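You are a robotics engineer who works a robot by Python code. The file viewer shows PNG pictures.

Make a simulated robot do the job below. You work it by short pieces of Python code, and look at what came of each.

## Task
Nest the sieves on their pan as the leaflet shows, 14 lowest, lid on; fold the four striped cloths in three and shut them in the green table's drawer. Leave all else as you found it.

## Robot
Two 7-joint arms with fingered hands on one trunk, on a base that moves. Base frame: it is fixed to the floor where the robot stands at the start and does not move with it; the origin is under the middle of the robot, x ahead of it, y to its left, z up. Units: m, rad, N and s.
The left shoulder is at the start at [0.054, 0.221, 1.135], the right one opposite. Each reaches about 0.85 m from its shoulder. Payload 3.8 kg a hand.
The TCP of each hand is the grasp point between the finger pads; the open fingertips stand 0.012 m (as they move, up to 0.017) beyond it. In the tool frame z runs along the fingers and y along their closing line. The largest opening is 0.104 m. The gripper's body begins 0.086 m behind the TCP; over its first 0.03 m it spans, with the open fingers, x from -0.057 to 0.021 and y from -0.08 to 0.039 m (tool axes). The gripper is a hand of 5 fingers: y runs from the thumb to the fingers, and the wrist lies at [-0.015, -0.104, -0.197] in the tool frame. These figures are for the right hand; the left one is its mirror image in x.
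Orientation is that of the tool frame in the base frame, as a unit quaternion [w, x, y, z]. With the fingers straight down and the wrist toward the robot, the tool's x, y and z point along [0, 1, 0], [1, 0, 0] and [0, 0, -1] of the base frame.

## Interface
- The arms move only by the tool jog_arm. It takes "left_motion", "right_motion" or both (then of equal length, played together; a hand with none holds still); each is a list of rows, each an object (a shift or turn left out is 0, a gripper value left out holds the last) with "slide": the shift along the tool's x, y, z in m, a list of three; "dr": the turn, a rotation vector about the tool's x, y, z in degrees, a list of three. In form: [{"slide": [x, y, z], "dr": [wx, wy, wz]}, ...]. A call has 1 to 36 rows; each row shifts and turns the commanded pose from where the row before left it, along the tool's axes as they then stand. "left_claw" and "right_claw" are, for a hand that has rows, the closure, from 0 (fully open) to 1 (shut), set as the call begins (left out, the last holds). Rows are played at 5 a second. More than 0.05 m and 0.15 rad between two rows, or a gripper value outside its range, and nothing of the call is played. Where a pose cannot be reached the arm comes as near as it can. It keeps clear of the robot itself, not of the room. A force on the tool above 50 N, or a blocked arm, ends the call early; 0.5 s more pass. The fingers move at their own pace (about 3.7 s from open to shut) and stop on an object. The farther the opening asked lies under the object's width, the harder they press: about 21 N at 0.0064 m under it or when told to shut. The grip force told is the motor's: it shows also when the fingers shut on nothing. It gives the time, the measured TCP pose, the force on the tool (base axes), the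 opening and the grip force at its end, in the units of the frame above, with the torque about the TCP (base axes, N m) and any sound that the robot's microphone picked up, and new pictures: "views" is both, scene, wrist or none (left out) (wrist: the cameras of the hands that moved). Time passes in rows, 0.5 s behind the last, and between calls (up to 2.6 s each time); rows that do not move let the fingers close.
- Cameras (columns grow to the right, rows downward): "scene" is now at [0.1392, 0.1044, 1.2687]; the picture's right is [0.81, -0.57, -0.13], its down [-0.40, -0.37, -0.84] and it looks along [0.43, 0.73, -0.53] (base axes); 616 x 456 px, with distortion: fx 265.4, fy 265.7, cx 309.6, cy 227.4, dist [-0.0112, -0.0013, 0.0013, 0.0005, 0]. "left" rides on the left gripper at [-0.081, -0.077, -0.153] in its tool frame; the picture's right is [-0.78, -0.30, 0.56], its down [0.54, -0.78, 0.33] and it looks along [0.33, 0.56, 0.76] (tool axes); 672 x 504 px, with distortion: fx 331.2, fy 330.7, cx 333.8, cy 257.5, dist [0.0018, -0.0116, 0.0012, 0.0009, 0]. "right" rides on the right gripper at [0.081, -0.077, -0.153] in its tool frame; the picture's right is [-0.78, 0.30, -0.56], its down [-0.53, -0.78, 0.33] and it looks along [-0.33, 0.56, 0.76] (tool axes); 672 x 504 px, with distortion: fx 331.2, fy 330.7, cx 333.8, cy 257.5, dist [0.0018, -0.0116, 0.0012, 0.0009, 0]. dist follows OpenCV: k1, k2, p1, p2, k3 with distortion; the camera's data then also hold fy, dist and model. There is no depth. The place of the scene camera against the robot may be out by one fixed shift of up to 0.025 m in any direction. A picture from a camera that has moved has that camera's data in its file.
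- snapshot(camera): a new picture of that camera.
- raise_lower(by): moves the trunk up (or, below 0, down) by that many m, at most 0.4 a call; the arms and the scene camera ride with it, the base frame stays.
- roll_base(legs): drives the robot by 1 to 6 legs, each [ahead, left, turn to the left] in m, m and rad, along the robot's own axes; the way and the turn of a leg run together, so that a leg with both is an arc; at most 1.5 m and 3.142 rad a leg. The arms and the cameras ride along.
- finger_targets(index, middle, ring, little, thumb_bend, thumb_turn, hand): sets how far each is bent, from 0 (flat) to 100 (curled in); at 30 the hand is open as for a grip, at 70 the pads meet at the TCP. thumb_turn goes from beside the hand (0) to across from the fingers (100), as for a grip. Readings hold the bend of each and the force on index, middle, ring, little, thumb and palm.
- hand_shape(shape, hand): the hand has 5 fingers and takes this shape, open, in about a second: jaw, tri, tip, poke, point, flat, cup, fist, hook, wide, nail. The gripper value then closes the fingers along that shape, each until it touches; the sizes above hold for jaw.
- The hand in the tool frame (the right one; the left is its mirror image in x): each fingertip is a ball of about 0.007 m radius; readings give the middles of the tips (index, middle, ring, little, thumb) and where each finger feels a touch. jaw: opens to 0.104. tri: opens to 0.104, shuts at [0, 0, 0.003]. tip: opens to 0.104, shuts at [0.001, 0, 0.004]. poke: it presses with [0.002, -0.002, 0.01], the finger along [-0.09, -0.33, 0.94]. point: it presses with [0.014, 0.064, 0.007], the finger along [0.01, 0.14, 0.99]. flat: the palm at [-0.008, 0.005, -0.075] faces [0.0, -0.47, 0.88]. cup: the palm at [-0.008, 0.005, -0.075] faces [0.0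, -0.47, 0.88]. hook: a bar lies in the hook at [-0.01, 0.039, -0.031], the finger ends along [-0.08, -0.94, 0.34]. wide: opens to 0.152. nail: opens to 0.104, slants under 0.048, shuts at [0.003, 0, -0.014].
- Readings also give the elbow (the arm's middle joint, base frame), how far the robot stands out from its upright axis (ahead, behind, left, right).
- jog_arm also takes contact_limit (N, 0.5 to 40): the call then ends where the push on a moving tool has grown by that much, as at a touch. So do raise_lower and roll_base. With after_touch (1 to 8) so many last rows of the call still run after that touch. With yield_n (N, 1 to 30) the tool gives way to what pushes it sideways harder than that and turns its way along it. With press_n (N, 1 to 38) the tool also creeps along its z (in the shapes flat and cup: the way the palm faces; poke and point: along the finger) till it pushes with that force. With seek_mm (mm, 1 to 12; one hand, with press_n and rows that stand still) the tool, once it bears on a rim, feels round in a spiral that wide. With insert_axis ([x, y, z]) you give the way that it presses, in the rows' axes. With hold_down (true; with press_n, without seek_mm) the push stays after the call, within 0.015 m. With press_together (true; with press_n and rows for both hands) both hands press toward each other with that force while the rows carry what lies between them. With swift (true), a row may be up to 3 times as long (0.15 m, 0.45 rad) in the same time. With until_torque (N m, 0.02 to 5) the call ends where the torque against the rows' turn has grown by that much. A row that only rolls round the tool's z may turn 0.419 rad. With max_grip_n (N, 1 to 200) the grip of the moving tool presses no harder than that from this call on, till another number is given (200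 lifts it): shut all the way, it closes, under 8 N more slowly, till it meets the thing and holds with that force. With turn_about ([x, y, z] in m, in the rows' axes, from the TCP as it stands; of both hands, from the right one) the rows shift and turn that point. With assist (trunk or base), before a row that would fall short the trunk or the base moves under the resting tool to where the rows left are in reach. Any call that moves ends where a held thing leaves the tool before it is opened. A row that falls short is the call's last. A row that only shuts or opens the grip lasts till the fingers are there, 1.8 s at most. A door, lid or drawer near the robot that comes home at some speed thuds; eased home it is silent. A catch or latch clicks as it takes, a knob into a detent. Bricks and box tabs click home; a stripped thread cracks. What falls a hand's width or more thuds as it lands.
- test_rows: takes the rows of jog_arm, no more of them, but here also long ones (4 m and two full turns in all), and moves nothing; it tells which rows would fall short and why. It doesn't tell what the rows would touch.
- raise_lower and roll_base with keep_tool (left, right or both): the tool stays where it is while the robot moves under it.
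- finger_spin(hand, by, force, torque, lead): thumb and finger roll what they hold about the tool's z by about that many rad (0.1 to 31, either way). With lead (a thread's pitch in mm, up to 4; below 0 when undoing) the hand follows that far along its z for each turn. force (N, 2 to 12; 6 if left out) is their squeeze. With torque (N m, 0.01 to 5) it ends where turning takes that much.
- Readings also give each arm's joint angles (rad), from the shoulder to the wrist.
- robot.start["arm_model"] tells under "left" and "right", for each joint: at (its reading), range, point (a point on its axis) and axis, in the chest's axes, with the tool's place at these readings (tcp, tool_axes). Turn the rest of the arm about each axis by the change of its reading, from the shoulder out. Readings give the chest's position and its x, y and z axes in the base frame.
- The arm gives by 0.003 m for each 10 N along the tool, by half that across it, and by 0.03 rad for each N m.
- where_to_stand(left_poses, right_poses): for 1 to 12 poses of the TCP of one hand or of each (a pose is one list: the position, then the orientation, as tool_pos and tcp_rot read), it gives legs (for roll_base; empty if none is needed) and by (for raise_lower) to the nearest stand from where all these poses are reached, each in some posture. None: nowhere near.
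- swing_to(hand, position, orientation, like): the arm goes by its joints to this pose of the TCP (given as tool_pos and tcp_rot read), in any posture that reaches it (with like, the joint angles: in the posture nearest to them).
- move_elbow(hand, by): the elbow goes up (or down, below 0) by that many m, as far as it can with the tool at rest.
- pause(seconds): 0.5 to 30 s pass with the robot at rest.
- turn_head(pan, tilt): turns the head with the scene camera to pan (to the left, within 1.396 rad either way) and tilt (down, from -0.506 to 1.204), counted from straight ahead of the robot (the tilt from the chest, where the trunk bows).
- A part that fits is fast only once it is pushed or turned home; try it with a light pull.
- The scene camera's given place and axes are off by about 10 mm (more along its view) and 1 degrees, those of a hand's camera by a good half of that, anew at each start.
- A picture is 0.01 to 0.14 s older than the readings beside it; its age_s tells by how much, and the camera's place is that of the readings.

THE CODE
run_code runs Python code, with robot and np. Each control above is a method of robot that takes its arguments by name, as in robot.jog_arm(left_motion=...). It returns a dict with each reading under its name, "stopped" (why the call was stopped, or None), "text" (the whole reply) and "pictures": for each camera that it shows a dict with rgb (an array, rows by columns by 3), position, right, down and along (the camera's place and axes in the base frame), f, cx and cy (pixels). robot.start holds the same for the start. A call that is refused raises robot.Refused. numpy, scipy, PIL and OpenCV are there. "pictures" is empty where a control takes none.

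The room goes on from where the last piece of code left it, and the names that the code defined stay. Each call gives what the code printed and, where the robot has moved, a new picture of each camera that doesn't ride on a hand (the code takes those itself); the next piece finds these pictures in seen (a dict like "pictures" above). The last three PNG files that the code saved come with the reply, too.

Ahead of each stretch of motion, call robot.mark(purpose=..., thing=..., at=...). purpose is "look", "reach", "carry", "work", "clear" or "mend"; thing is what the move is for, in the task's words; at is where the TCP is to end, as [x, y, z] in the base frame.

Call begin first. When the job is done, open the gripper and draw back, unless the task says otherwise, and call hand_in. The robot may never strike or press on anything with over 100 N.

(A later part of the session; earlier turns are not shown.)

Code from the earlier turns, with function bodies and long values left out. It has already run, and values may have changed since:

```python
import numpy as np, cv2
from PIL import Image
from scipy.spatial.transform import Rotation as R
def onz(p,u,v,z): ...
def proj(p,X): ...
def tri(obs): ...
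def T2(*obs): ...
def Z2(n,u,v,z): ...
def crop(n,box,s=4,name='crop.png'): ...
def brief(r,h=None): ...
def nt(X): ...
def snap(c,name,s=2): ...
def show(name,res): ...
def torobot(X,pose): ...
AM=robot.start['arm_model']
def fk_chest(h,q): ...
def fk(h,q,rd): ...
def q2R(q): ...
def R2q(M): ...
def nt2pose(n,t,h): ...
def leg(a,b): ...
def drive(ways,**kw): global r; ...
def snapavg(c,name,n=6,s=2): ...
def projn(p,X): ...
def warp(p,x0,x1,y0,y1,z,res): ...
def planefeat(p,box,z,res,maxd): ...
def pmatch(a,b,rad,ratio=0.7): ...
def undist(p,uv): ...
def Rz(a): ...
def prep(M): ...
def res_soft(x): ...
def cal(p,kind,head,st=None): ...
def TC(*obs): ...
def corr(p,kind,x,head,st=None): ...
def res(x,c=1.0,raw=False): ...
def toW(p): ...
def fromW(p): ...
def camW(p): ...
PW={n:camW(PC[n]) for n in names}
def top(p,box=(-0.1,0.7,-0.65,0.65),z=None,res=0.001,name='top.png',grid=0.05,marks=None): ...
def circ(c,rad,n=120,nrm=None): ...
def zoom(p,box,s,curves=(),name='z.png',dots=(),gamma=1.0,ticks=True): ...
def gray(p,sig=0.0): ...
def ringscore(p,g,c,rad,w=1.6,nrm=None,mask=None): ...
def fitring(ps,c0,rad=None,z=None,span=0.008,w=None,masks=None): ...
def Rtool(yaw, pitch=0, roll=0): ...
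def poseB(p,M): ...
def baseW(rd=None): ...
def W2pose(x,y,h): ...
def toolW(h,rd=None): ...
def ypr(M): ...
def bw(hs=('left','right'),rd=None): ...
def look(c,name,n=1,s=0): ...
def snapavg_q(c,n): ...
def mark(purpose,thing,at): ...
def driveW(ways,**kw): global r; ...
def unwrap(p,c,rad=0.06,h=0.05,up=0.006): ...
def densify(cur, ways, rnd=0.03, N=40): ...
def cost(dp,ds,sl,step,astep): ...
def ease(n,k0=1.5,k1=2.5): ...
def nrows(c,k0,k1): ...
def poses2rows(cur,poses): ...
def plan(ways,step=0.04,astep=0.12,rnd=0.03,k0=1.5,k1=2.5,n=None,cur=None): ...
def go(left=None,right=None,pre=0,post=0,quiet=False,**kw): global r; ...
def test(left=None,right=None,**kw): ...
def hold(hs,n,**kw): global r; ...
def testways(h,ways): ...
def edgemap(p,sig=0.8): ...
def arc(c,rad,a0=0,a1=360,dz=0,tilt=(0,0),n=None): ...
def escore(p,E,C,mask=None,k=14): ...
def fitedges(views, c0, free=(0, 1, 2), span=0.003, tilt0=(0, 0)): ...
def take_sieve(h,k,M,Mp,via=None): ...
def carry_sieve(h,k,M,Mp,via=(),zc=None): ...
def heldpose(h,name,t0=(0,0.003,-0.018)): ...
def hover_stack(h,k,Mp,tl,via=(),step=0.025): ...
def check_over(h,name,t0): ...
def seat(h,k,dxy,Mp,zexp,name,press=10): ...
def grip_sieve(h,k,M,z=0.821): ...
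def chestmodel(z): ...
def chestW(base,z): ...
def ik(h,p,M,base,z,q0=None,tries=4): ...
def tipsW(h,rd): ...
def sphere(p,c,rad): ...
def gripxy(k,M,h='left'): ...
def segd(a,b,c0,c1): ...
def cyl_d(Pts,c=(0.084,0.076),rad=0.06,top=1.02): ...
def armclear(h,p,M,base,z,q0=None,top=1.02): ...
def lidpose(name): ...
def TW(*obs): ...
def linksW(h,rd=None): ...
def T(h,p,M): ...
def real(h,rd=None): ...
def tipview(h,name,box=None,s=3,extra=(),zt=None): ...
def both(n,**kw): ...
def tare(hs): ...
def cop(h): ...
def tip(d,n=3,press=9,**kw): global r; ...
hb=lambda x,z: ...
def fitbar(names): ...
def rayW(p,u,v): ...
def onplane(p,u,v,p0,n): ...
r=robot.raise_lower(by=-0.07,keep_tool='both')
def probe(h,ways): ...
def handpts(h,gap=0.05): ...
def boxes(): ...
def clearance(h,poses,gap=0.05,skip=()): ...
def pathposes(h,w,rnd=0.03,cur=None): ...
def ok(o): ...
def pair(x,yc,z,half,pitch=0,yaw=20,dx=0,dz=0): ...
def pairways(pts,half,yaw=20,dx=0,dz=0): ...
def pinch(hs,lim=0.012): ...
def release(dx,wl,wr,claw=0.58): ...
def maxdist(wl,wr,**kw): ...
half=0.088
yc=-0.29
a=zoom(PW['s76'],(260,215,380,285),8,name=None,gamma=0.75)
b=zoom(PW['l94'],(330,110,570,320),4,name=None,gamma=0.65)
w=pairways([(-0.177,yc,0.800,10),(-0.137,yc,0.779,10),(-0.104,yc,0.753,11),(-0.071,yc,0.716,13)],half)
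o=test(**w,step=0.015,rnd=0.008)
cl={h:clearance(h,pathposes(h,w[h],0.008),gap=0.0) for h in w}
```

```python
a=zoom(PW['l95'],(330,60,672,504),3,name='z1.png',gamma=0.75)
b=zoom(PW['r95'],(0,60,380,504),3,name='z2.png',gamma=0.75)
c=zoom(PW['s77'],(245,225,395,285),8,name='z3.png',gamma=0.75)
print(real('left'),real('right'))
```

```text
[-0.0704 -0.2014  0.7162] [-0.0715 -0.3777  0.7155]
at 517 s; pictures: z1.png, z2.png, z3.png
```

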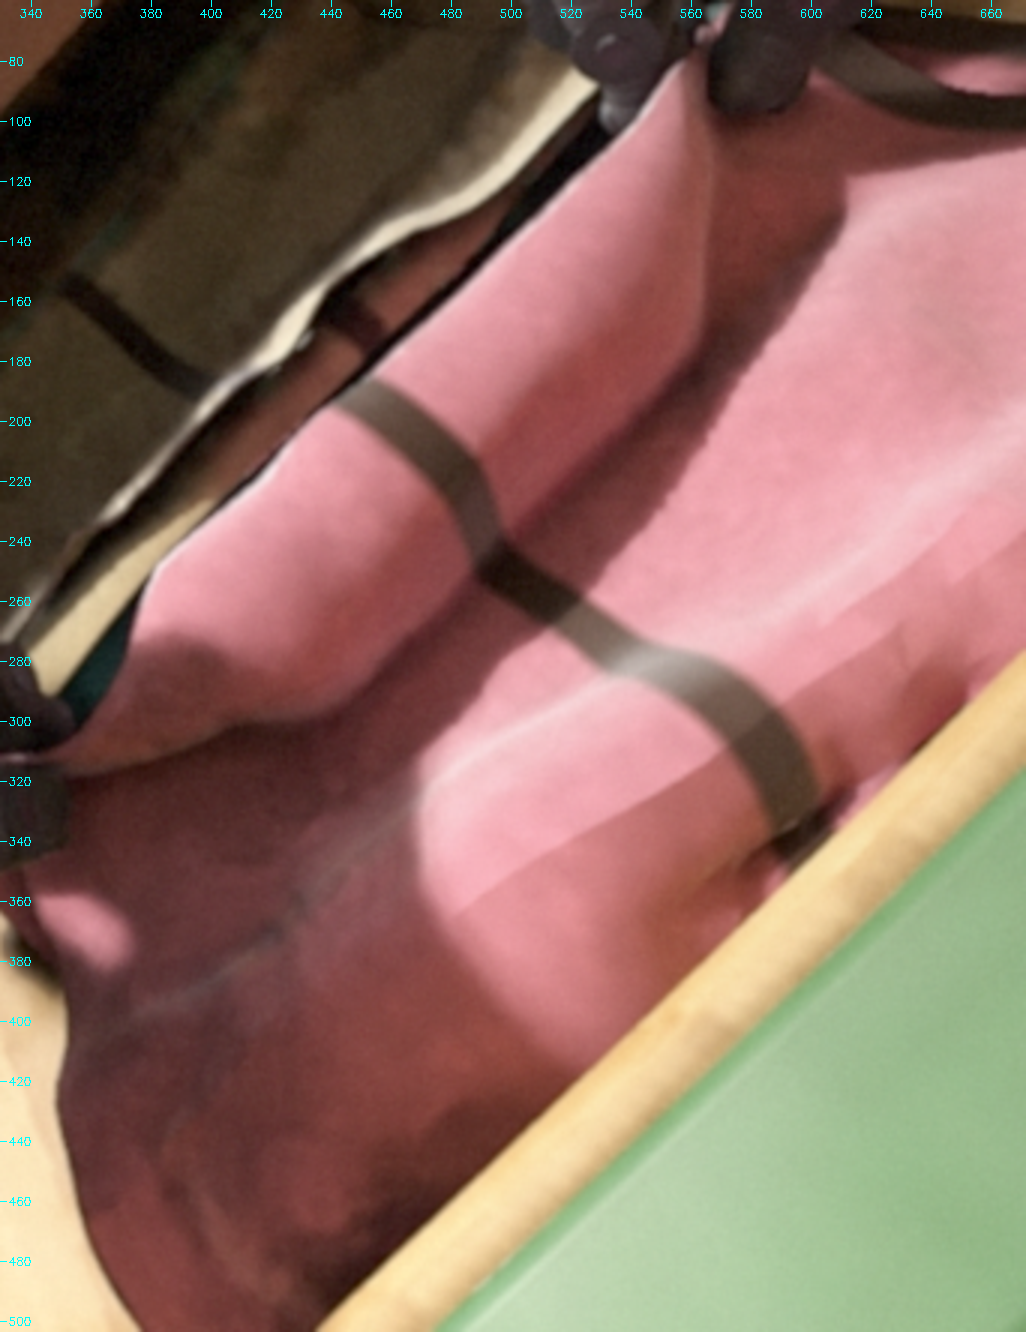

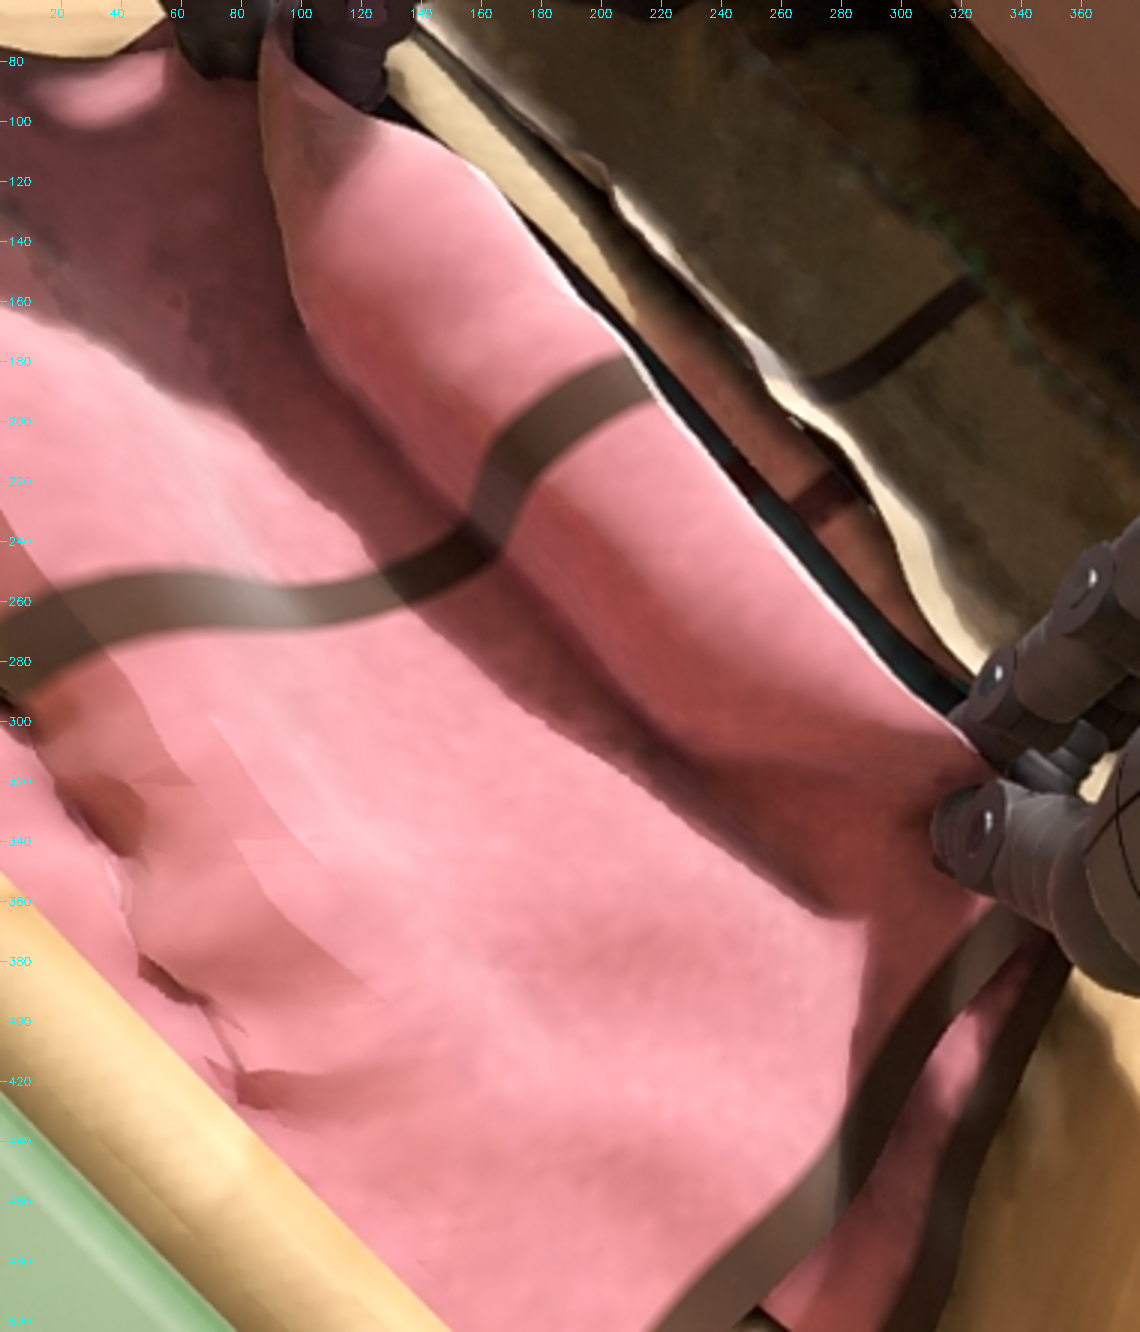

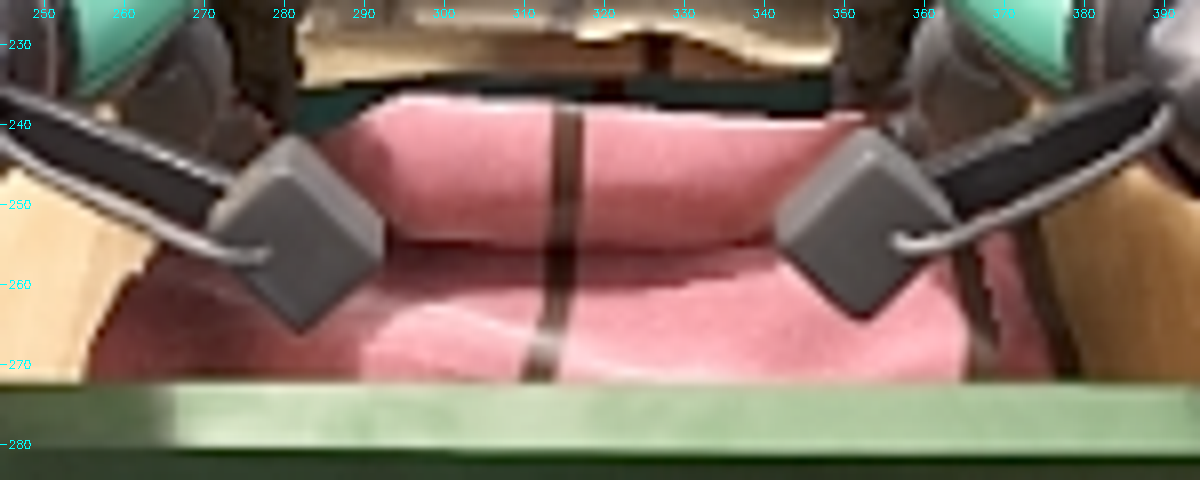

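```python
def curve3(nA,A,nB,B):
    A=np.array(A,float);B=np.array(B,float)
    t=np.linspace(0,len(B)-1,400); Bd=np.c_[np.interp(t,range(len(B)),B[:,0]),np.interp(t,range(len(B)),B[:,1])]
    out=[]
    for a in A:
        best=min((TW((nA,*a),(nB,*b)) for b in Bd),key=lambda z:z[1][0]); out.append(best)
    return out
SL=[(448,190),(480,215),(492,244),(518,262),(540,279),(565,288),(584,310),(595,335)]
for X,e in curve3('l95',SL,'s77',[(315.5,238.5),(315,250),(314,259),(313,266),(311.5,272)])[:6]: print(X,e)
print()
for X,e in curve3('l95',SL,'r95',[(213,186),(178,205),(163,240),(133,255),(95,263),(55,259),(25,267),(0,283)]): print(X,e)
```

```text
[-0.0854 -0.29    0.7293] [0.0, 0.0]
[-0.1029 -0.2891  0.7197] [0.0, 0.0]
[-0.0997 -0.2881  0.6925] [0.0, 0.0]
[-0.1176 -0.2863  0.6928] [0.0, 0.0]
[-0.1307 -0.2846  0.692 ] [0.0, 0.0]
[-0.1464 -0.2828  0.7043] [0.0, 0.0]

[-0.0821 -0.2913  0.726 ] [0.0, 0.0]
[-0.0996 -0.2906  0.7157] [0.0, 0.0]
[-0.0961 -0.2897  0.6874] [0.0, 0.0]
[-0.1131 -0.2886  0.6852] [0.0, 0.0]
[-0.129  -0.2855  0.6887] [0.0, 0.0]
[-0.1458 -0.2832  0.703 ] [0.0, 0.0]
[-0.1548 -0.2806  0.6987] [0.0, 0.0]
[-0.1589 -0.277   0.6881] [0.0012, 0.0012]
at 517 s; pictures: none, as the robot has not moved
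```

```python
for x,z,pt in [(-0.063,0.706,16),(-0.063,0.706,20),(-0.063,0.706,24),(-0.06,0.706,24),(-0.058,0.709,24),(-0.058,0.709,28)]:
    w=pairways([(x,yc,z,pt)],half)
    print(x,z,pt,[(h,[clearance(h,[w[h][0]],gap=g)[k][0] for k in ('top','front') for g in (0,0.024)]) for h in w])
    print(probe('left',pathposes('left',w['left'],0.01)[::10][1:]))
```

```text
-0.063 0.706 16 [('left', [0.021, 0.019, 0.029, 0.029]), ('right', [0.014, 0.012, 0.035, 0.035])]
every row is in reach
-0.063 0.706 20 [('left', [0.022, 0.02, 0.02, 0.02]), ('right', [0.016, 0.013, 0.027, 0.027])]
every row is in reach
-0.063 0.706 24 [('left', [0.024, 0.021, 0.012, 0.012]), ('right', [0.018, 0.015, 0.018, 0.018])]
every row is in reach
-0.06 0.706 24 [('left', [0.021, 0.019, 0.015, 0.015]), ('right', [0.015, 0.013, 0.021, 0.021])]
every row is in reach
-0.058 0.709 24 [('left', [0.018, 0.015, 0.018, 0.018]), ('right', [0.012, 0.009, 0.024, 0.024])]
every row is in reach
-0.058 0.709 28 [('left', [0.02, 0.017, 0.01, 0.01]), ('right', [0.015, 0.012, 0.016, 0.016])]
every row is in reach
at 517 s; pictures: scene
```

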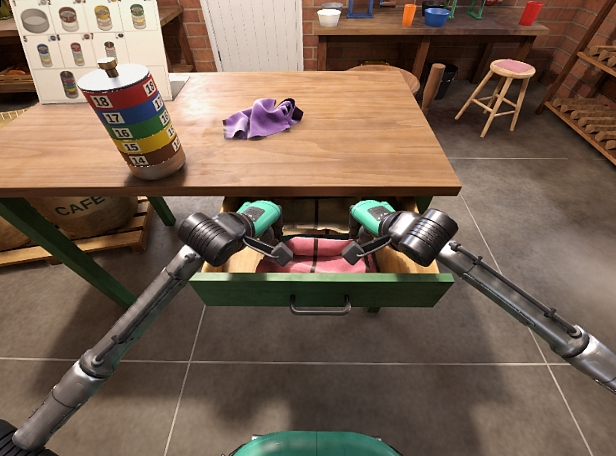

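```python
w=pairways([(-0.063,yc,0.707,17)],half)
mark('work','pink striped cloth',[-0.063,yc,0.707])
go(**w,n=3,quiet=True)
mark('clear','pink striped cloth',[-0.09,yc,0.92])
w=pairways([(-0.061,yc,0.710,17)],half)
go(**w,n=3,post=2,left_claw=0.78,right_claw=0.78)
w=pairways([(-0.066,yc,0.728,17),(-0.092,yc,0.762,17),(-0.10,yc,0.84,20),(-0.08,yc,0.92,24)],half)
o=test(**w,step=0.03,rnd=0.015)
cl={h:clearance(h,pathposes(h,w[h],0.015),gap=0.024) for h in w}; print(cl)
if ok(o) and all(cl[h]['top'][0]>0.004 for h in w):
    go(**w,step=0.03,rnd=0.015,k0=2.5)
look('scene','s78',3,2); look('left','l96',2); look('right','r96',2)
Image.fromarray(np.hstack([PW['l96']['rgb'],PW['r96']['rgb']])).save('z1.png')
```

```text
t 519.1 stopped None base [-0.6238 -0.2993 -0.0038] chest [-0.5845 -0.2971  1.0779] pitch 0.237
  left [-0.0598 -0.2048  0.7042] ypr [-20.2  16.9   0.2] F [ 0.2 -0.3  0.3] T [0.06 0.07 0.03] gap 0.0218 grip 0.1 [0.0, 0.0, 0.0, 0.1, 0.0, 0.0] q [0.422, 0.475, -0.531, 1.92, 0.223, -0.908, 0.353]
  right [-0.0557 -0.3819  0.7101] ypr [20.  17.4  0.2] F [-0.1 -1.   0.2] T [0.1 0.  0.1] gap 0.0224 grip 0.1 [0.1, 0.0, 0.0, 0.1, 0.0, 0.0] q [0.586, 0.634, -0.744, 1.916, 0.218, -0.876, 0.609]
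  >> left_mean force: [-0.17, 0.21, 0.42]
  >> right_mean force: [-0.28, 1.06, 0.37]
  >> left joints allow a turn about the tool's z of: [3.665, -1.222]
  >> right joints allow a turn about the tool's z of: [2.269, -3.665]
9 rows: every row is in reach
left fingertips at the last pose, as now bent (base frame): [[0.939, 0.899, 0.919], [0.938, 0.882, 0.919], [0.938, 0.865, 0.923], [0.94, 0.851, 0.935], [0.974, 0.89, 0.904]]
right fingertips at the last pose, as now bent (base frame): [[0.894, 1.044, 0.925], [0.884, 1.058, 0.925], [0.876, 1.072, 0.928], [0.869, 1.086, 0.94], [0.919, 1.069, 0.91]]
{'left': {'top': (0.012, 7, 6), 'front': (0.027, 30, 8), 'lw': (0.047, 0, 11), 'rw': (0.248, 0, 13), 'stack': np.float64(0.196)}, 'right': {'top': (0.007, 8, 6), 'front': (0.033, 23, 8), 'lw': (0.24, 0, 13), 'rw': (0.058, 0, 11), 'stack': np.float64(0.383)}}
t 521.4 stopped None base [-0.6238 -0.2993 -0.0038] chest [-0.5846 -0.2972  1.0773] pitch 0.238
  left [-0.0797 -0.2062  0.9149] ypr [-19.7  24.1  -0.2] F [ 0.2 -0.3  0.2] T [0.04 0.05 0.03] gap 0.0218 grip 0.1 [0.0, 0.0, 0.0, 0.0, 0.1, 0.1] q [0.665, 0.483, -0.403, 2.29, 0.379, -1.368, 0.403]
  right [-0.0747 -0.3816  0.9212] ypr [20.1 23.7 -0.5] F [-0.1 -1.3  0.6] T [0.1  0.05 0.13] gap 0.0228 grip 0.1 [0.0, 0.1, 0.0, 0.0, 0.0, 0.0] q [0.853, 0.686, -0.59, 2.269, 0.464, -1.306, 0.618]
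  >> left joints allow a turn about the tool's z of: [3.84, -1.396]
  >> right joints allow a turn about the tool's z of: [1.047, -3.84]
at 521 s; pictures: scene, s78.png, z1.png
```

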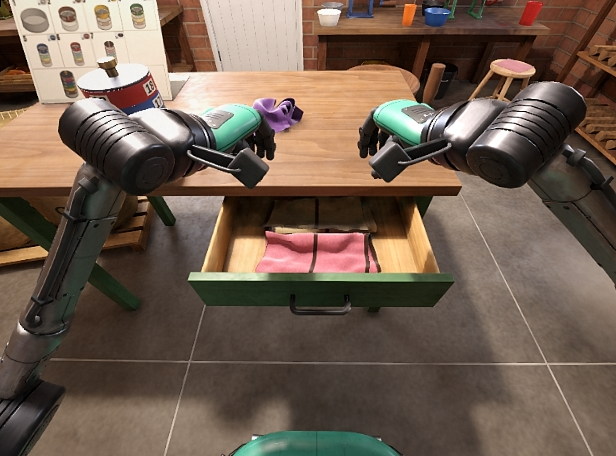

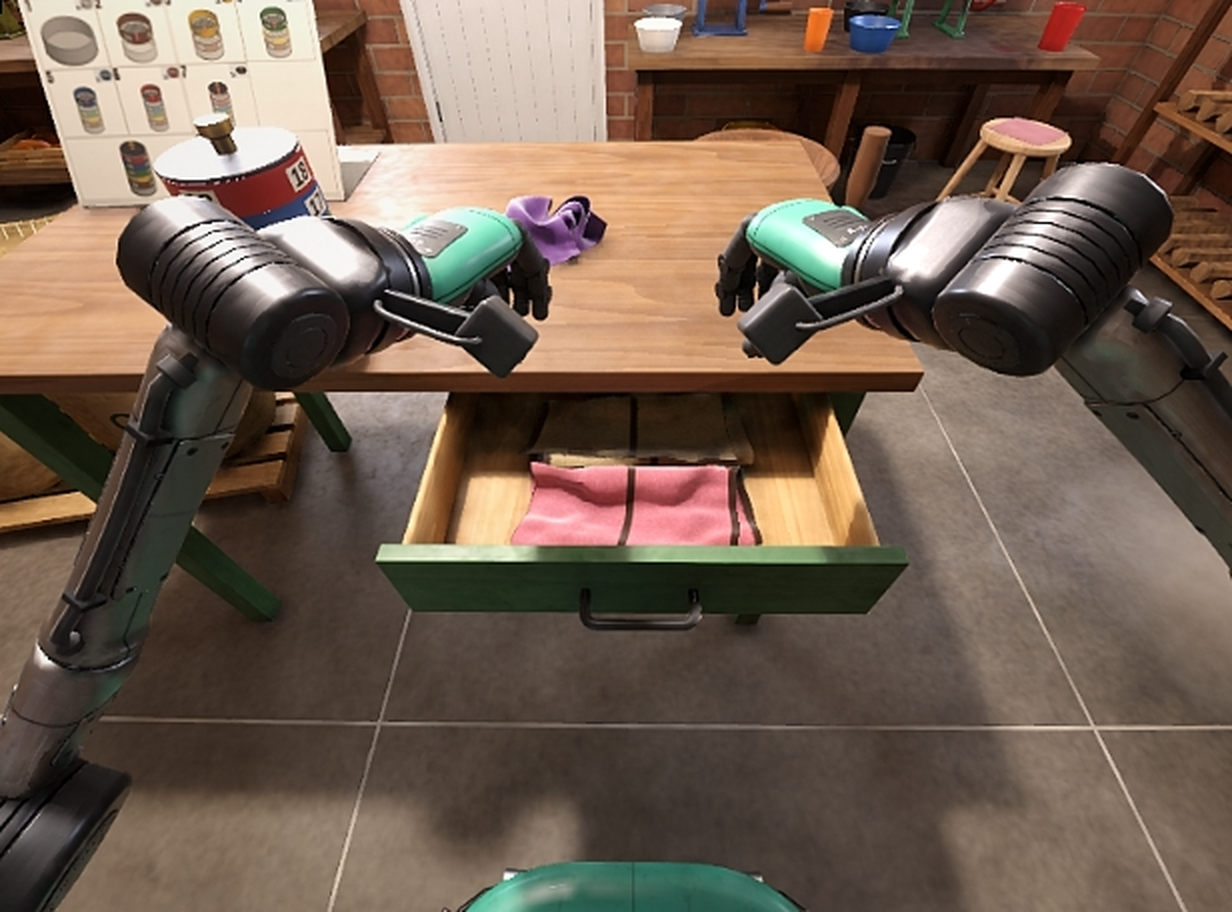

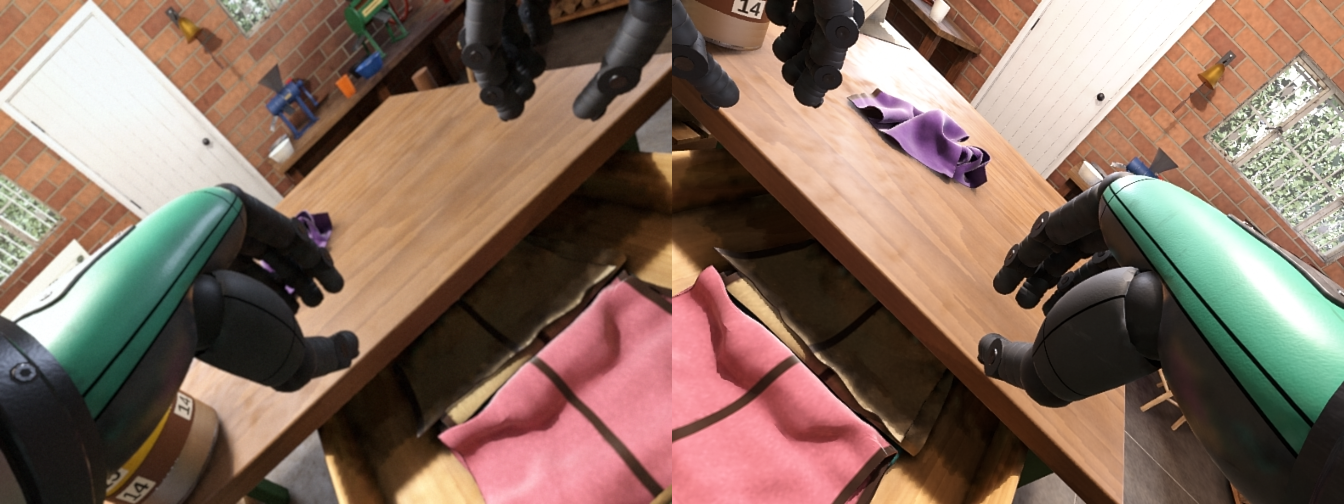

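```python
a=zoom(PW['s74'],(135,105,245,175),9,name=None,gamma=0.8)
b=zoom(PW['s77'],(210,85,320,150),9,name=None,gamma=0.8)
Image.fromarray(np.vstack([a,b])).save('z1.png')
a=zoom(PW['r93'],(165,45,335,180),6,name=None,gamma=0.8)
b=zoom(PW['r96'],(165,75,335,200),6,name=None,gamma=0.8)
Image.fromarray(np.vstack([a,b])).save('z2.png')
a=zoom(PW['l92'],(235,350,375,504),6,name='z3.png',gamma=0.8)
```

```text
at 521 s; pictures: z1.png, z2.png, z3.png
```

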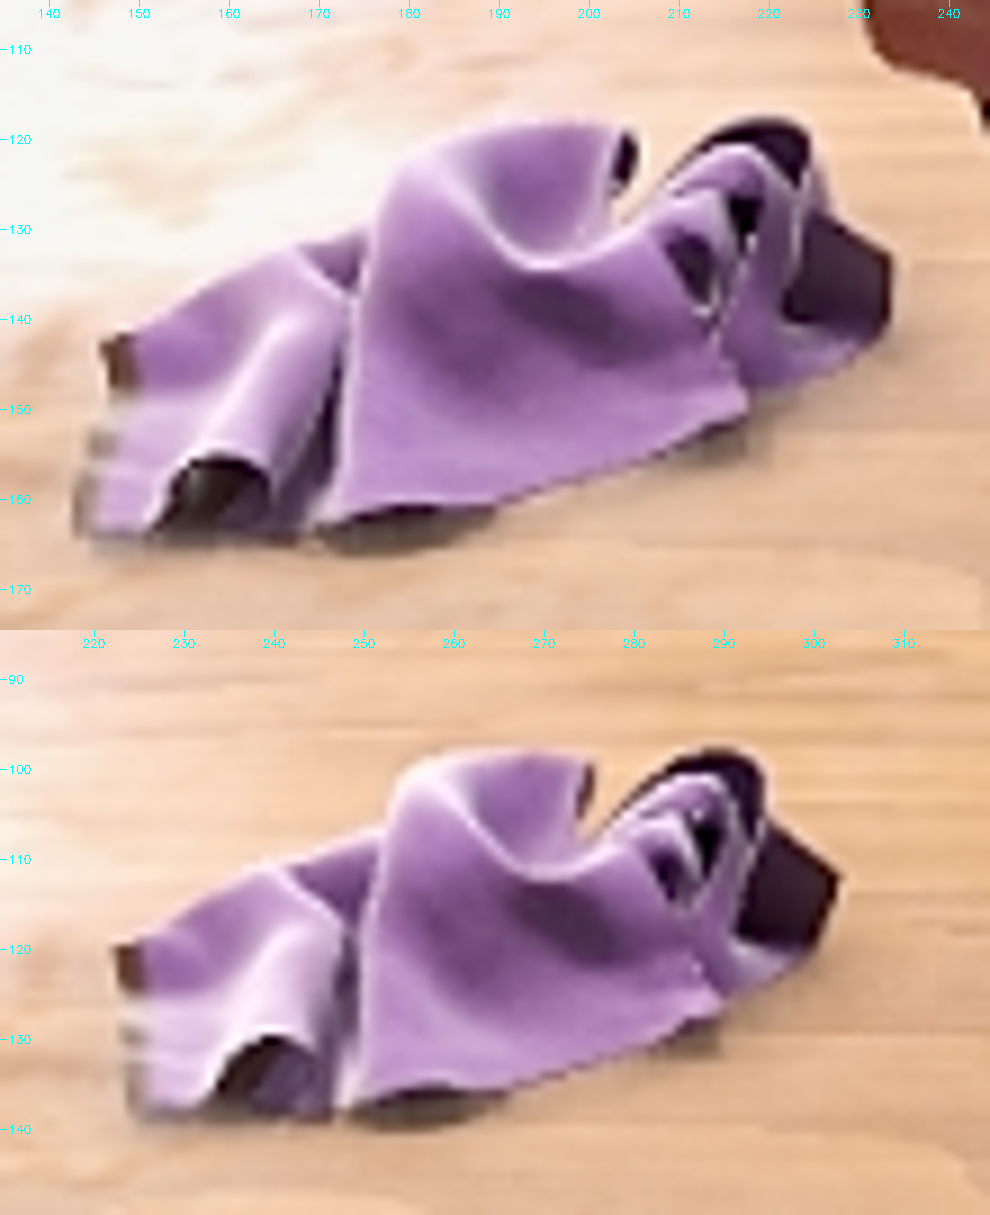

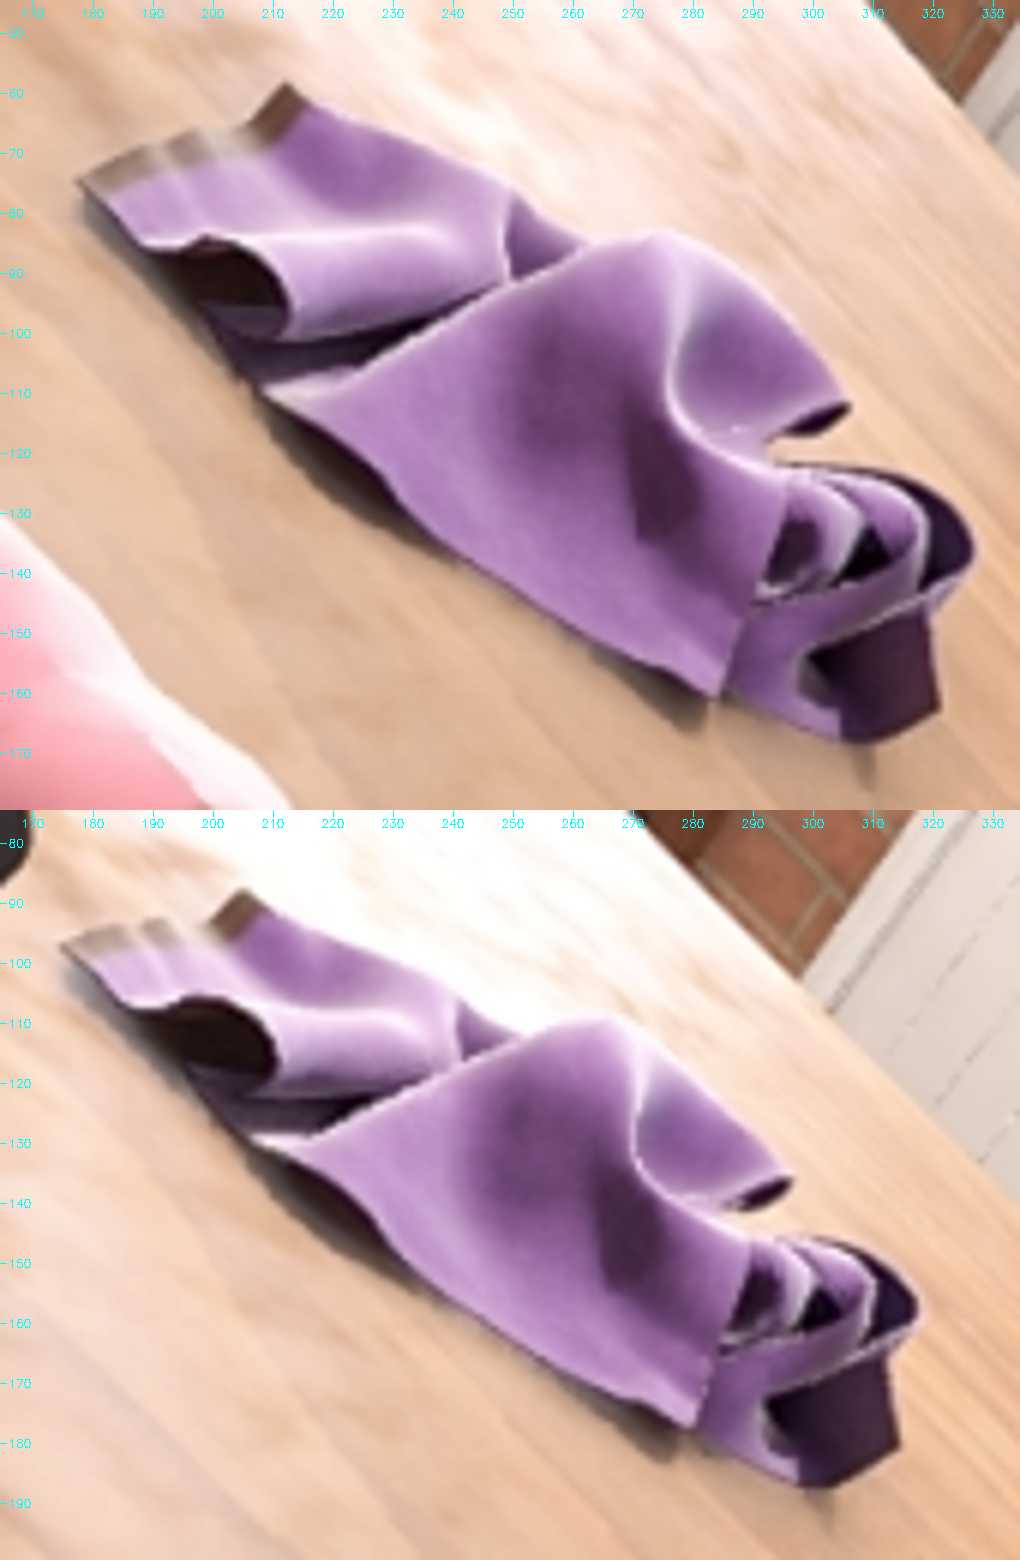

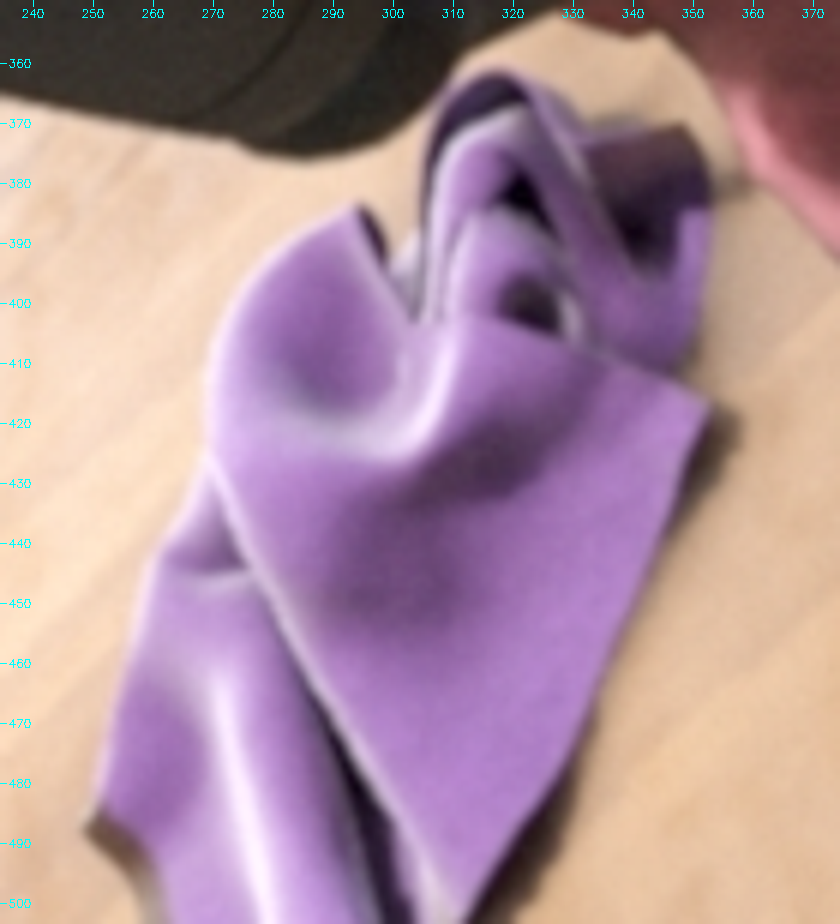

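```python
print('A',TW(('s74',143,163),('s77',224.5,138),('r93',177.5,74.5),('r96',174,97)))
print('C',TW(('s74',217.5,150),('s77',290,126.5),('r93',284,161),('r96',280.5,177.5),('l92',353,417)))
print('pleat',TW(('s74',170,162),('s77',247.5,137.5),('r93',208,110),('r96',206,129)))
print('B',TW(('s74',233.5,133),('s77',303,112),('r93',321,163),('r96',314.5,180),('l92',348,370)))
print('Cedge up',TW(('r93',295,123),('r96',288,146),('l92',311,402)))
print('stripe far',TW(('s74',146,142.5),('s77',222.5,119.5),('r93',212,58.5),('r96',205,87.5),('l92',249,487)))
print('peak',TW(('s74',181,122),('s77',256,100),('r93',274,83),('r96',265,109)))
a=top(PW['s74'],(0.13,0.42,-0.30,0.0),z=0.808,res=0.0005,name=None)
b=top(PW['l92'],(0.13,0.42,-0.30,0.0),z=0.808,res=0.0005,name=None)
Image.fromarray(np.hstack([a,b])).save('z1.png')
print(r['left_elbow'],r['right_elbow'],r['chest position'])
```

```text
A (array([ 0.1793, -0.0565,  0.8079]), [0.0023, 0.0005, 0.0005, 0.0016])
C (array([ 0.2193, -0.2245,  0.8157]), [0.0025, 0.0009, 0.0023, 0.0039, 0.0028])
pleat (array([ 0.1832, -0.1155,  0.8056]), [0.0023, 0.0005, 0.0027, 0.0012])
B (array([ 0.2652, -0.2572,  0.8323]), [0.0017, 0.0007, 0.0025, 0.0031, 0.0037])
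Cedge up (array([ 0.2631, -0.1924,  0.8436]), [0.0003, 0.0039, 0.0038])
stripe far (array([ 0.2569, -0.036 ,  0.816 ]), [0.0028, 0.0005, 0.0018, 0.0036, 0.0038])
peak (array([ 0.2725, -0.132 ,  0.8577]), [0.0012, 0.0036, 0.002, 0.0029])
[1.3461, 0.734, 0.839] [1.1258, 1.4409, 0.8902] [1.4201, 1.1143, 1.0773]
at 521 s; pictures: z1.png
```

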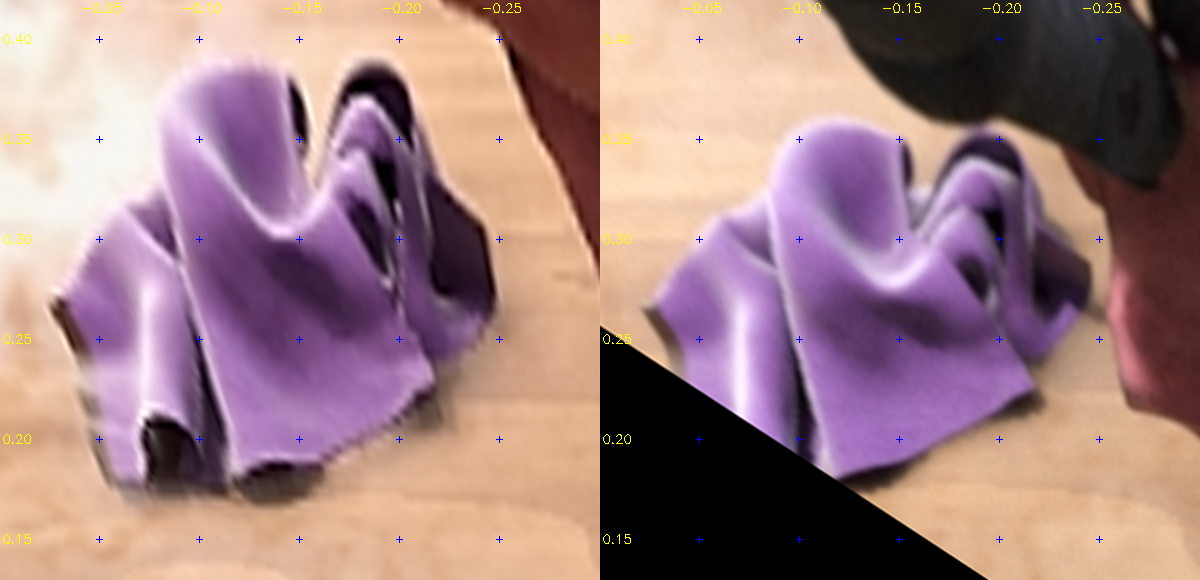

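```python
print(np.array(AM['left']['range']).round(2).tolist()); print(np.array(AM['right']['range']).round(2).tolist())
qL=r['left_joint angles']; qR=r['right_joint angles']
for base in [(-0.44,-0.36,0),(-0.47,-0.34,0),(-0.42,-0.40,0)]:
    print(base)
    print(' C',ik('right',[0.225,-0.19,0.812],Rtool(20,0),base,1.078,qR), ik('right',[0.225,-0.19,0.90],Rtool(20,0),base,1.078,qR))
    print(' C2',ik('right',[0.12,-0.38,0.83],Rtool(20,0),base,1.078,qR))
    for p,pt in [([0.0,-0.14,1.0],30),([0.02,-0.13,1.05],35),([-0.02,-0.12,0.95],24)]:
        print(' Lw',armclear('left',p,Rtool(-20,pt),base,1.078,qL,top=1.05))
    print(' A',armclear('left',[0.09,-0.2,0.812],Rtool(-20,0),base,1.078,qL,top=1.05))
print('direct fold')
for cz in (1.078,1.18,1.25,1.32):
    print(cz)
    for x,z,pt in [(-0.19,1.06,10),(-0.19,1.02,10),(-0.055,0.925,10),(-0.18,0.82,10),(-0.065,0.725,17)]:
        print('  ',x,z,pt,ik('left',[x,-0.20,z],Rtool(-20,pt),(-0.62,-0.30,0),cz,qL)[:2],ik('right',[x,-0.39,z],Rtool(20,pt),(-0.62,-0.30,0),cz,qR)[:2])
```

```text
[[-1.15, 2.97], [-0.4, 2.57], [-2.57, 2.57], [0.03, 2.51], [-2.86, 2.86], [-2.01, 2.01], [-3.0, 3.0]]
[[-1.15, 2.97], [-0.4, 2.57], [-2.57, 2.57], [0.03, 2.51], [-2.86, 2.86], [-2.01, 2.01], [-3.0, 3.0]]
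(-0.44, -0.36, 0)
 C (0.0, array([ 1.57, -0.26, -1.29,  0.67,  0.79, -1.05,  0.64]), array([-0.095, -0.478,  1.012])) (0.0, array([ 1.7 , -0.26, -1.2 ,  0.7 ,  0.85, -1.2 ,  0.6 ]), array([-0.09 , -0.479,  1.051]))
 C2 (0.0, array([ 1.02,  0.37, -0.8 ,  1.85,  0.52, -1.54,  0.56]), array([-0.152, -0.668,  0.886]))
 Lw {'err': 3.18, 'q': array([ 0.7 ,  0.09,  0.39,  2.48,  0.73, -1.98, -0.18]), 'elbow': array([-0.21 , -0.102,  0.822]), 'fore': np.float64(0.164), 'wrist': np.float64(0.113), 'cam': np.float64(0.264)}
 Lw {'err': 1.49, 'q': array([ 0.83,  0.05,  0.4 ,  2.48,  0.67, -1.98, -0.19]), 'elbow': array([-0.178, -0.113,  0.843]), 'fore': np.float64(0.174), 'wrist': np.float64(0.103), 'cam': np.float64(0.255)}
 Lw {'err': 3.54, 'q': array([ 0.55,  0.09,  0.49,  2.48,  0.8 , -1.98, -0.26]), 'elbow': array([-0.25 , -0.098,  0.802]), 'fore': np.float64(0.147), 'wrist': np.float64(0.106), 'cam': np.float64(0.257)}
 A {'err': 0.0, 'q': array([ 0.64,  0.59, -0.37,  2.08,  0.63, -1.51,  0.28]), 'elbow': array([-0.24 ,  0.016,  0.853]), 'fore': np.float64(0.136), 'wrist': np.float64(0.133), 'cam': np.float64(0.254)}
(-0.47, -0.34, 0)
 C (0.0, array([ 1.6 , -0.35, -1.21,  0.4 ,  0.83, -0.96,  0.45]), array([-0.132, -0.436,  1.026])) (0.0, array([ 1.72, -0.33, -1.08,  0.46,  0.82, -1.13,  0.43]), array([-0.127, -0.441,  1.062]))
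 C2 (0.0, array([ 1.03,  0.37, -0.74,  1.75,  0.55, -1.49,  0.47]), array([-0.178, -0.648,  0.89 ]))
 Lw {'err': 1.74, 'q': array([ 0.68, -0.01,  0.27,  2.48,  0.53, -1.9 , -0.23]), 'elbow': array([-0.241, -0.114,  0.819]), 'fore': np.float64(0.181), 'wrist': np.float64(0.119), 'cam': np.float64(0.264)}
 Lw {'err': 0.12, 'q': array([ 0.67,  0.42,  0.22,  2.48,  0.78, -1.61,  0.12]), 'elbow': array([-0.257,  0.006,  0.842]), 'fore': np.float64(0.189), 'wrist': np.float64(0.104), 'cam': np.float64(0.255)}
 Lw {'err': 2.23, 'q': array([ 0.54,  0.04,  0.35,  2.48,  0.62, -1.9 , -0.26]), 'elbow': array([-0.279, -0.097,  0.8  ]), 'fore': np.float64(0.164), 'wrist': np.float64(0.111), 'cam': np.float64(0.257)}
 A {'err': 0.0, 'q': array([ 0.73,  0.49, -0.42,  1.95,  0.57, -1.52,  0.25]), 'elbow': array([-0.244,  0.009,  0.851]), 'fore': np.float64(0.136), 'wrist': np.float64(0.132), 'cam': np.float64(0.254)}
(-0.42, -0.4, 0)
 C (0.07, array([ 1.68, -0.37, -1.57,  0.57,  1.05, -0.98,  0.73]), array([-0.085, -0.488,  1.036])) (0.0, array([ 1.78, -0.37, -1.36,  0.59,  1.  , -1.14,  0.66]), array([-0.083, -0.488,  1.069]))
 C2 (0.0, array([ 1.06,  0.32, -0.9 ,  1.86,  0.49, -1.56,  0.67]), array([-0.122, -0.69 ,  0.89 ]))
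 Lw {'err': 3.02, 'q': array([ 0.65,  0.19,  0.58,  2.48,  0.95, -1.98, -0.18]), 'elbow': array([-0.208, -0.108,  0.819]), 'fore': np.float64(0.165), 'wrist': np.float64(0.112), 'cam': np.float64(0.264)}
 Lw {'err': 1.29, 'q': array([ 0.79,  0.18,  0.57,  2.48,  0.89, -1.98, -0.17]), 'elbow': array([-0.173, -0.112,  0.84 ]), 'fore': np.float64(0.174), 'wrist': np.float64(0.102), 'cam': np.float64(0.255)}
 Lw {'err': 3.13, 'q': array([ 0.49,  0.17,  0.68,  2.48,  0.99, -1.98, -0.29]), 'elbow': array([-0.251, -0.112,  0.799]), 'fore': np.float64(0.153), 'wrist': np.float64(0.107), 'cam': np.float64(0.257)}
 A {'err': 0.0, 'q': array([ 0.51,  0.68, -0.23,  2.15,  0.7 , -1.49,  0.23]), 'elbow': array([-0.253, -0.002,  0.854]), 'fore': np.float64(0.138), 'wrist': np.float64(0.132), 'cam': np.float64(0.254)}
direct fold
1.078
   -0.19 1.06 10 (0.0, array([ 1.37,  0.62, -0.48,  2.37,  1.06, -1.98,  0.82])) (0.0, array([ 1.39,  0.6 , -0.52,  2.36,  1.05, -1.98,  0.84]))
   -0.19 1.02 10 (0.0, array([ 1.17,  0.58, -0.43,  2.44,  0.91, -1.98,  0.75])) (0.0, array([ 1.21,  0.58, -0.49,  2.43,  0.91, -1.96,  0.79]))
   -0.055 0.925 10 (0.0, array([ 0.93,  0.45, -0.45,  2.06,  0.57, -1.61,  0.38])) (0.0, array([ 1.08,  0.61, -0.65,  2.05,  0.69, -1.5 ,  0.54]))
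   -0.18 0.82 10 (0.02, array([ 0.5 ,  0.8 , -0.58,  2.48,  0.41, -1.39,  0.67])) (0.0, array([ 0.61,  0.84, -0.69,  2.47,  0.41, -1.38,  0.76]))
   -0.065 0.725 17 (0.0, array([ 0.41,  0.51, -0.5 ,  1.99,  0.25, -0.96,  0.36])) (0.0, array([ 0.58,  0.67, -0.74,  1.99,  0.24, -0.92,  0.62]))
1.18
   -0.19 1.06 10 (0.0, array([ 0.8 ,  0.59, -0.45,  2.42,  0.7 , -1.8 ,  0.61])) (0.0, array([ 1.01,  0.79, -0.67,  2.42,  0.83, -1.64,  0.81]))
   -0.19 1.02 10 (0.0, array([ 0.69,  0.67, -0.49,  2.45,  0.63, -1.67,  0.62])) (0.0, array([ 0.87,  0.81, -0.68,  2.44,  0.71, -1.57,  0.79]))
   -0.055 0.925 10 (0.0, array([ 0.65,  0.45, -0.5 ,  1.91,  0.46, -1.32,  0.31])) (0.0, array([ 0.8 ,  0.6 , -0.72,  1.9 ,  0.55, -1.23,  0.5 ]))
   -0.18 0.82 10 (0.0, array([ 0.24,  0.72, -0.64,  2.22,  0.22, -1.08,  0.6 ])) (0.0, array([ 0.43,  0.83, -0.85,  2.21,  0.22, -1.07,  0.79]))
   -0.065 0.725 17 (0.0, array([ 0.36,  0.47, -0.64,  1.61,  0.19, -0.63,  0.41])) (0.0, array([ 0.48,  0.55, -0.83,  1.61,  0.13, -0.63,  0.64]))
1.25
   -0.19 1.06 10 (0.0, array([ 0.56,  0.68, -0.51,  2.4 ,  0.56, -1.56,  0.59])) (0.0, array([ 0.72,  0.8 , -0.69,  2.39,  0.62, -1.49,  0.74]))
   -0.19 1.02 10 (0.0, array([ 0.45,  0.7 , -0.54,  2.38,  0.48, -1.44,  0.58])) (0.0, array([ 0.61,  0.81, -0.72,  2.37,  0.52, -1.39,  0.74]))
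   -0.055 0.925 10 (0.0, array([ 0.55,  0.47, -0.59,  1.77,  0.43, -1.1 ,  0.32])) (0.0, array([ 0.68,  0.58, -0.79,  1.76,  0.47, -1.05,  0.49]))
   -0.18 0.82 10 (0.0, array([ 0.17,  0.67, -0.71,  2.  ,  0.13, -0.89,  0.61])) (0.0, array([ 0.34,  0.76, -0.91,  2.  ,  0.11, -0.89,  0.8 ]))
   -0.065 0.725 17 (0.0, array([ 0.37,  0.37, -0.7 ,  1.3 ,  0.15, -0.41,  0.42])) (0.0, array([ 0.43,  0.41, -0.82,  1.29,  0.06, -0.42,  0.61]))
1.32
   -0.19 1.06 10 (0.0, array([ 0.37,  0.72, -0.59,  2.31,  0.43, -1.33,  0.58])) (0.0, array([ 0.54,  0.82, -0.77,  2.3 ,  0.46, -1.29,  0.73]))
   -0.19 1.02 10 (0.0, array([ 0.28,  0.71, -0.6 ,  2.26,  0.35, -1.23,  0.57])) (0.0, array([ 0.47,  0.82, -0.82,  2.25,  0.37, -1.19,  0.75]))
   -0.055 0.925 10 (0.0, array([ 0.51,  0.47, -0.71,  1.57,  0.41, -0.88,  0.35])) (0.0, array([ 0.6 ,  0.52, -0.85,  1.56,  0.42, -0.85,  0.48]))
   -0.18 0.82 10 (0.0, array([ 0.14,  0.58, -0.76,  1.75,  0.06, -0.69,  0.62])) (0.0, array([ 0.26,  0.64, -0.93,  1.74,  0.02, -0.7 ,  0.8 ]))
   -0.065 0.725 17 (0.0, array([ 0.42,  0.2 , -0.69,  0.83,  0.25, -0.14,  0.23])) (0.0, array([ 0.44,  0.19, -0.74,  0.82,  0.09, -0.14,  0.42]))
at 521 s; pictures: none, as the robot has not moved
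```

```python
base=(-0.45,-0.30,0)
print(ik('right',[0.225,-0.19,0.812],Rtool(20,0),base,1.078,qR))
print(armclear('left',[0.07,-0.115,1.16],Rtool(-20,42),base,1.078,qL,top=1.05))
print(armclear('left',[0.094,-0.2,0.92],Rtool(-20,24),base,1.078,qL,top=1.05))
mark('reach','purple striped cloth',[0.205,-0.20,0.885])
driveW([base]); print(baseW(),r['stopped'],real('left'),real('right'))
wl=[T('left',[0.08,-0.14,1.08],Rtool(-20,36)),T('left',[0.07,-0.115,1.16],Rtool(-20,42))]
wr=[T('right',[0.14,-0.36,0.91],Rtool(20,14)),T('right',[0.19,-0.27,0.895],Rtool(20,4)),T('right',[0.205,-0.20,0.885],Rtool(20,0))]
o=test(left=wl,right=wr)
def handdist(wl,wr,rnd=0.03,n=None):
    rows=plan({'left':wl,'right':wr},rnd=rnd,n=n); out=[]
    cur={h:toolW(h) for h in rows}; PP={h:handpts(h,0.05) for h in rows}
    for i in range(len(rows['left'])):
        for h in rows:
            p,M=cur[h]; rw=rows[h][i]; cur[h]=(p+M@np.array(rw['slide']),M@R.from_rotvec(np.radians(rw['dr'])).as_matrix())
        A=PP['left'][0]@cur['left'][1].T+cur['left'][0]; B=PP['right'][0]@cur['right'][1].T+cur['right'][0]
        out.append(round(float((np.linalg.norm(A[:,None]-B[None],axis=2)-PP['left'][1][:,None]-PP['right'][1][None]).min()),3))
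    return out
print(handdist(wl,wr)); print(clearance('left',pathposes('left',wl,0.03)))
```

```text
(0.0, array([ 1.4 , -0.1 , -1.01,  0.92,  0.57, -1.18,  0.52]), array([-0.103, -0.467,  0.97 ]))
{'err': 0.0, 'q': array([ 1.08,  0.57, -0.  ,  2.31,  0.81, -1.57,  0.32]), 'elbow': array([-0.17 ,  0.078,  0.929]), 'fore': np.float64(0.138), 'wrist': np.float64(0.121), 'cam': np.float64(0.259)}
{'err': 0.0, 'q': array([ 0.66,  0.5 , -0.37,  2.29,  0.42, -1.37,  0.39]), 'elbow': array([-0.241,  0.052,  0.843]), 'fore': np.float64(0.149), 'wrist': np.float64(0.136), 'cam': np.float64(0.253)}
[-0.4584 -0.2948  0.0022] None [ 0.0853 -0.2008  0.9207] [ 0.0868 -0.3755  0.9211]
8 rows: every row is in reach
left fingertips at the last pose, as now bent (base frame): [[0.817, 0.775, 1.164], [0.816, 0.758, 1.164], [0.817, 0.741, 1.168], [0.822, 0.726, 1.178], [0.846, 0.767, 1.14]]
right fingertips at the last pose, as now bent (base frame): [[0.666, 0.797, 0.879], [0.656, 0.811, 0.879], [0.646, 0.825, 0.883], [0.636, 0.836, 0.895], [0.693, 0.824, 0.88]]
[0.067, 0.09, 0.093, 0.071, 0.059, 0.065, 0.078, 0.087]
{'top': (0.09, 0, 3), 'front': (0.256, 0, 12), 'lw': (0.166, 0, 3), 'rw': (0.322, 0, 0), 'stack': np.float64(0.131)}
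at 524 s; pictures: scene
```

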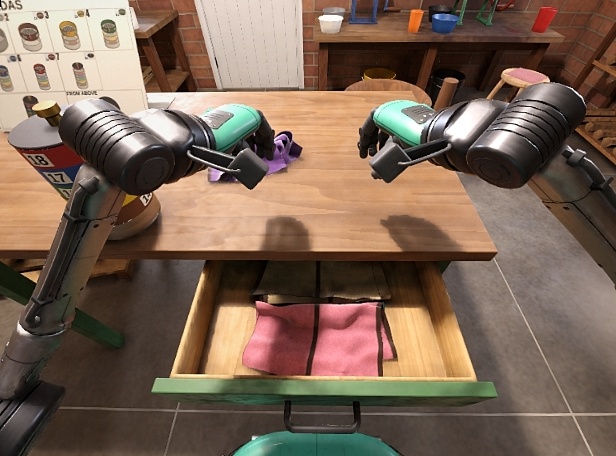

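```python
look('scene','s79',3); look('left','l97',2); look('right','r97',2)
zoom(PW['s79'],(220,255,420,395),6,name='z1.png',gamma=0.8)
Image.fromarray(np.hstack([PW['l97']['rgb'],PW['r97']['rgb']])).save('z2.png')
uv=projn(PW['r97'],np.array([[0.22,-0.2,0.81]]))[0]; print(uv)
zoom(PW['r97'],(max(0,uv[0]-140),max(0,uv[1]-130),uv[0]+90,uv[1]+70),5,name='z3.png',gamma=0.85);
```

```text
[185.4776 186.5847]
at 524 s; pictures: z1.png, z2.png, z3.png
```

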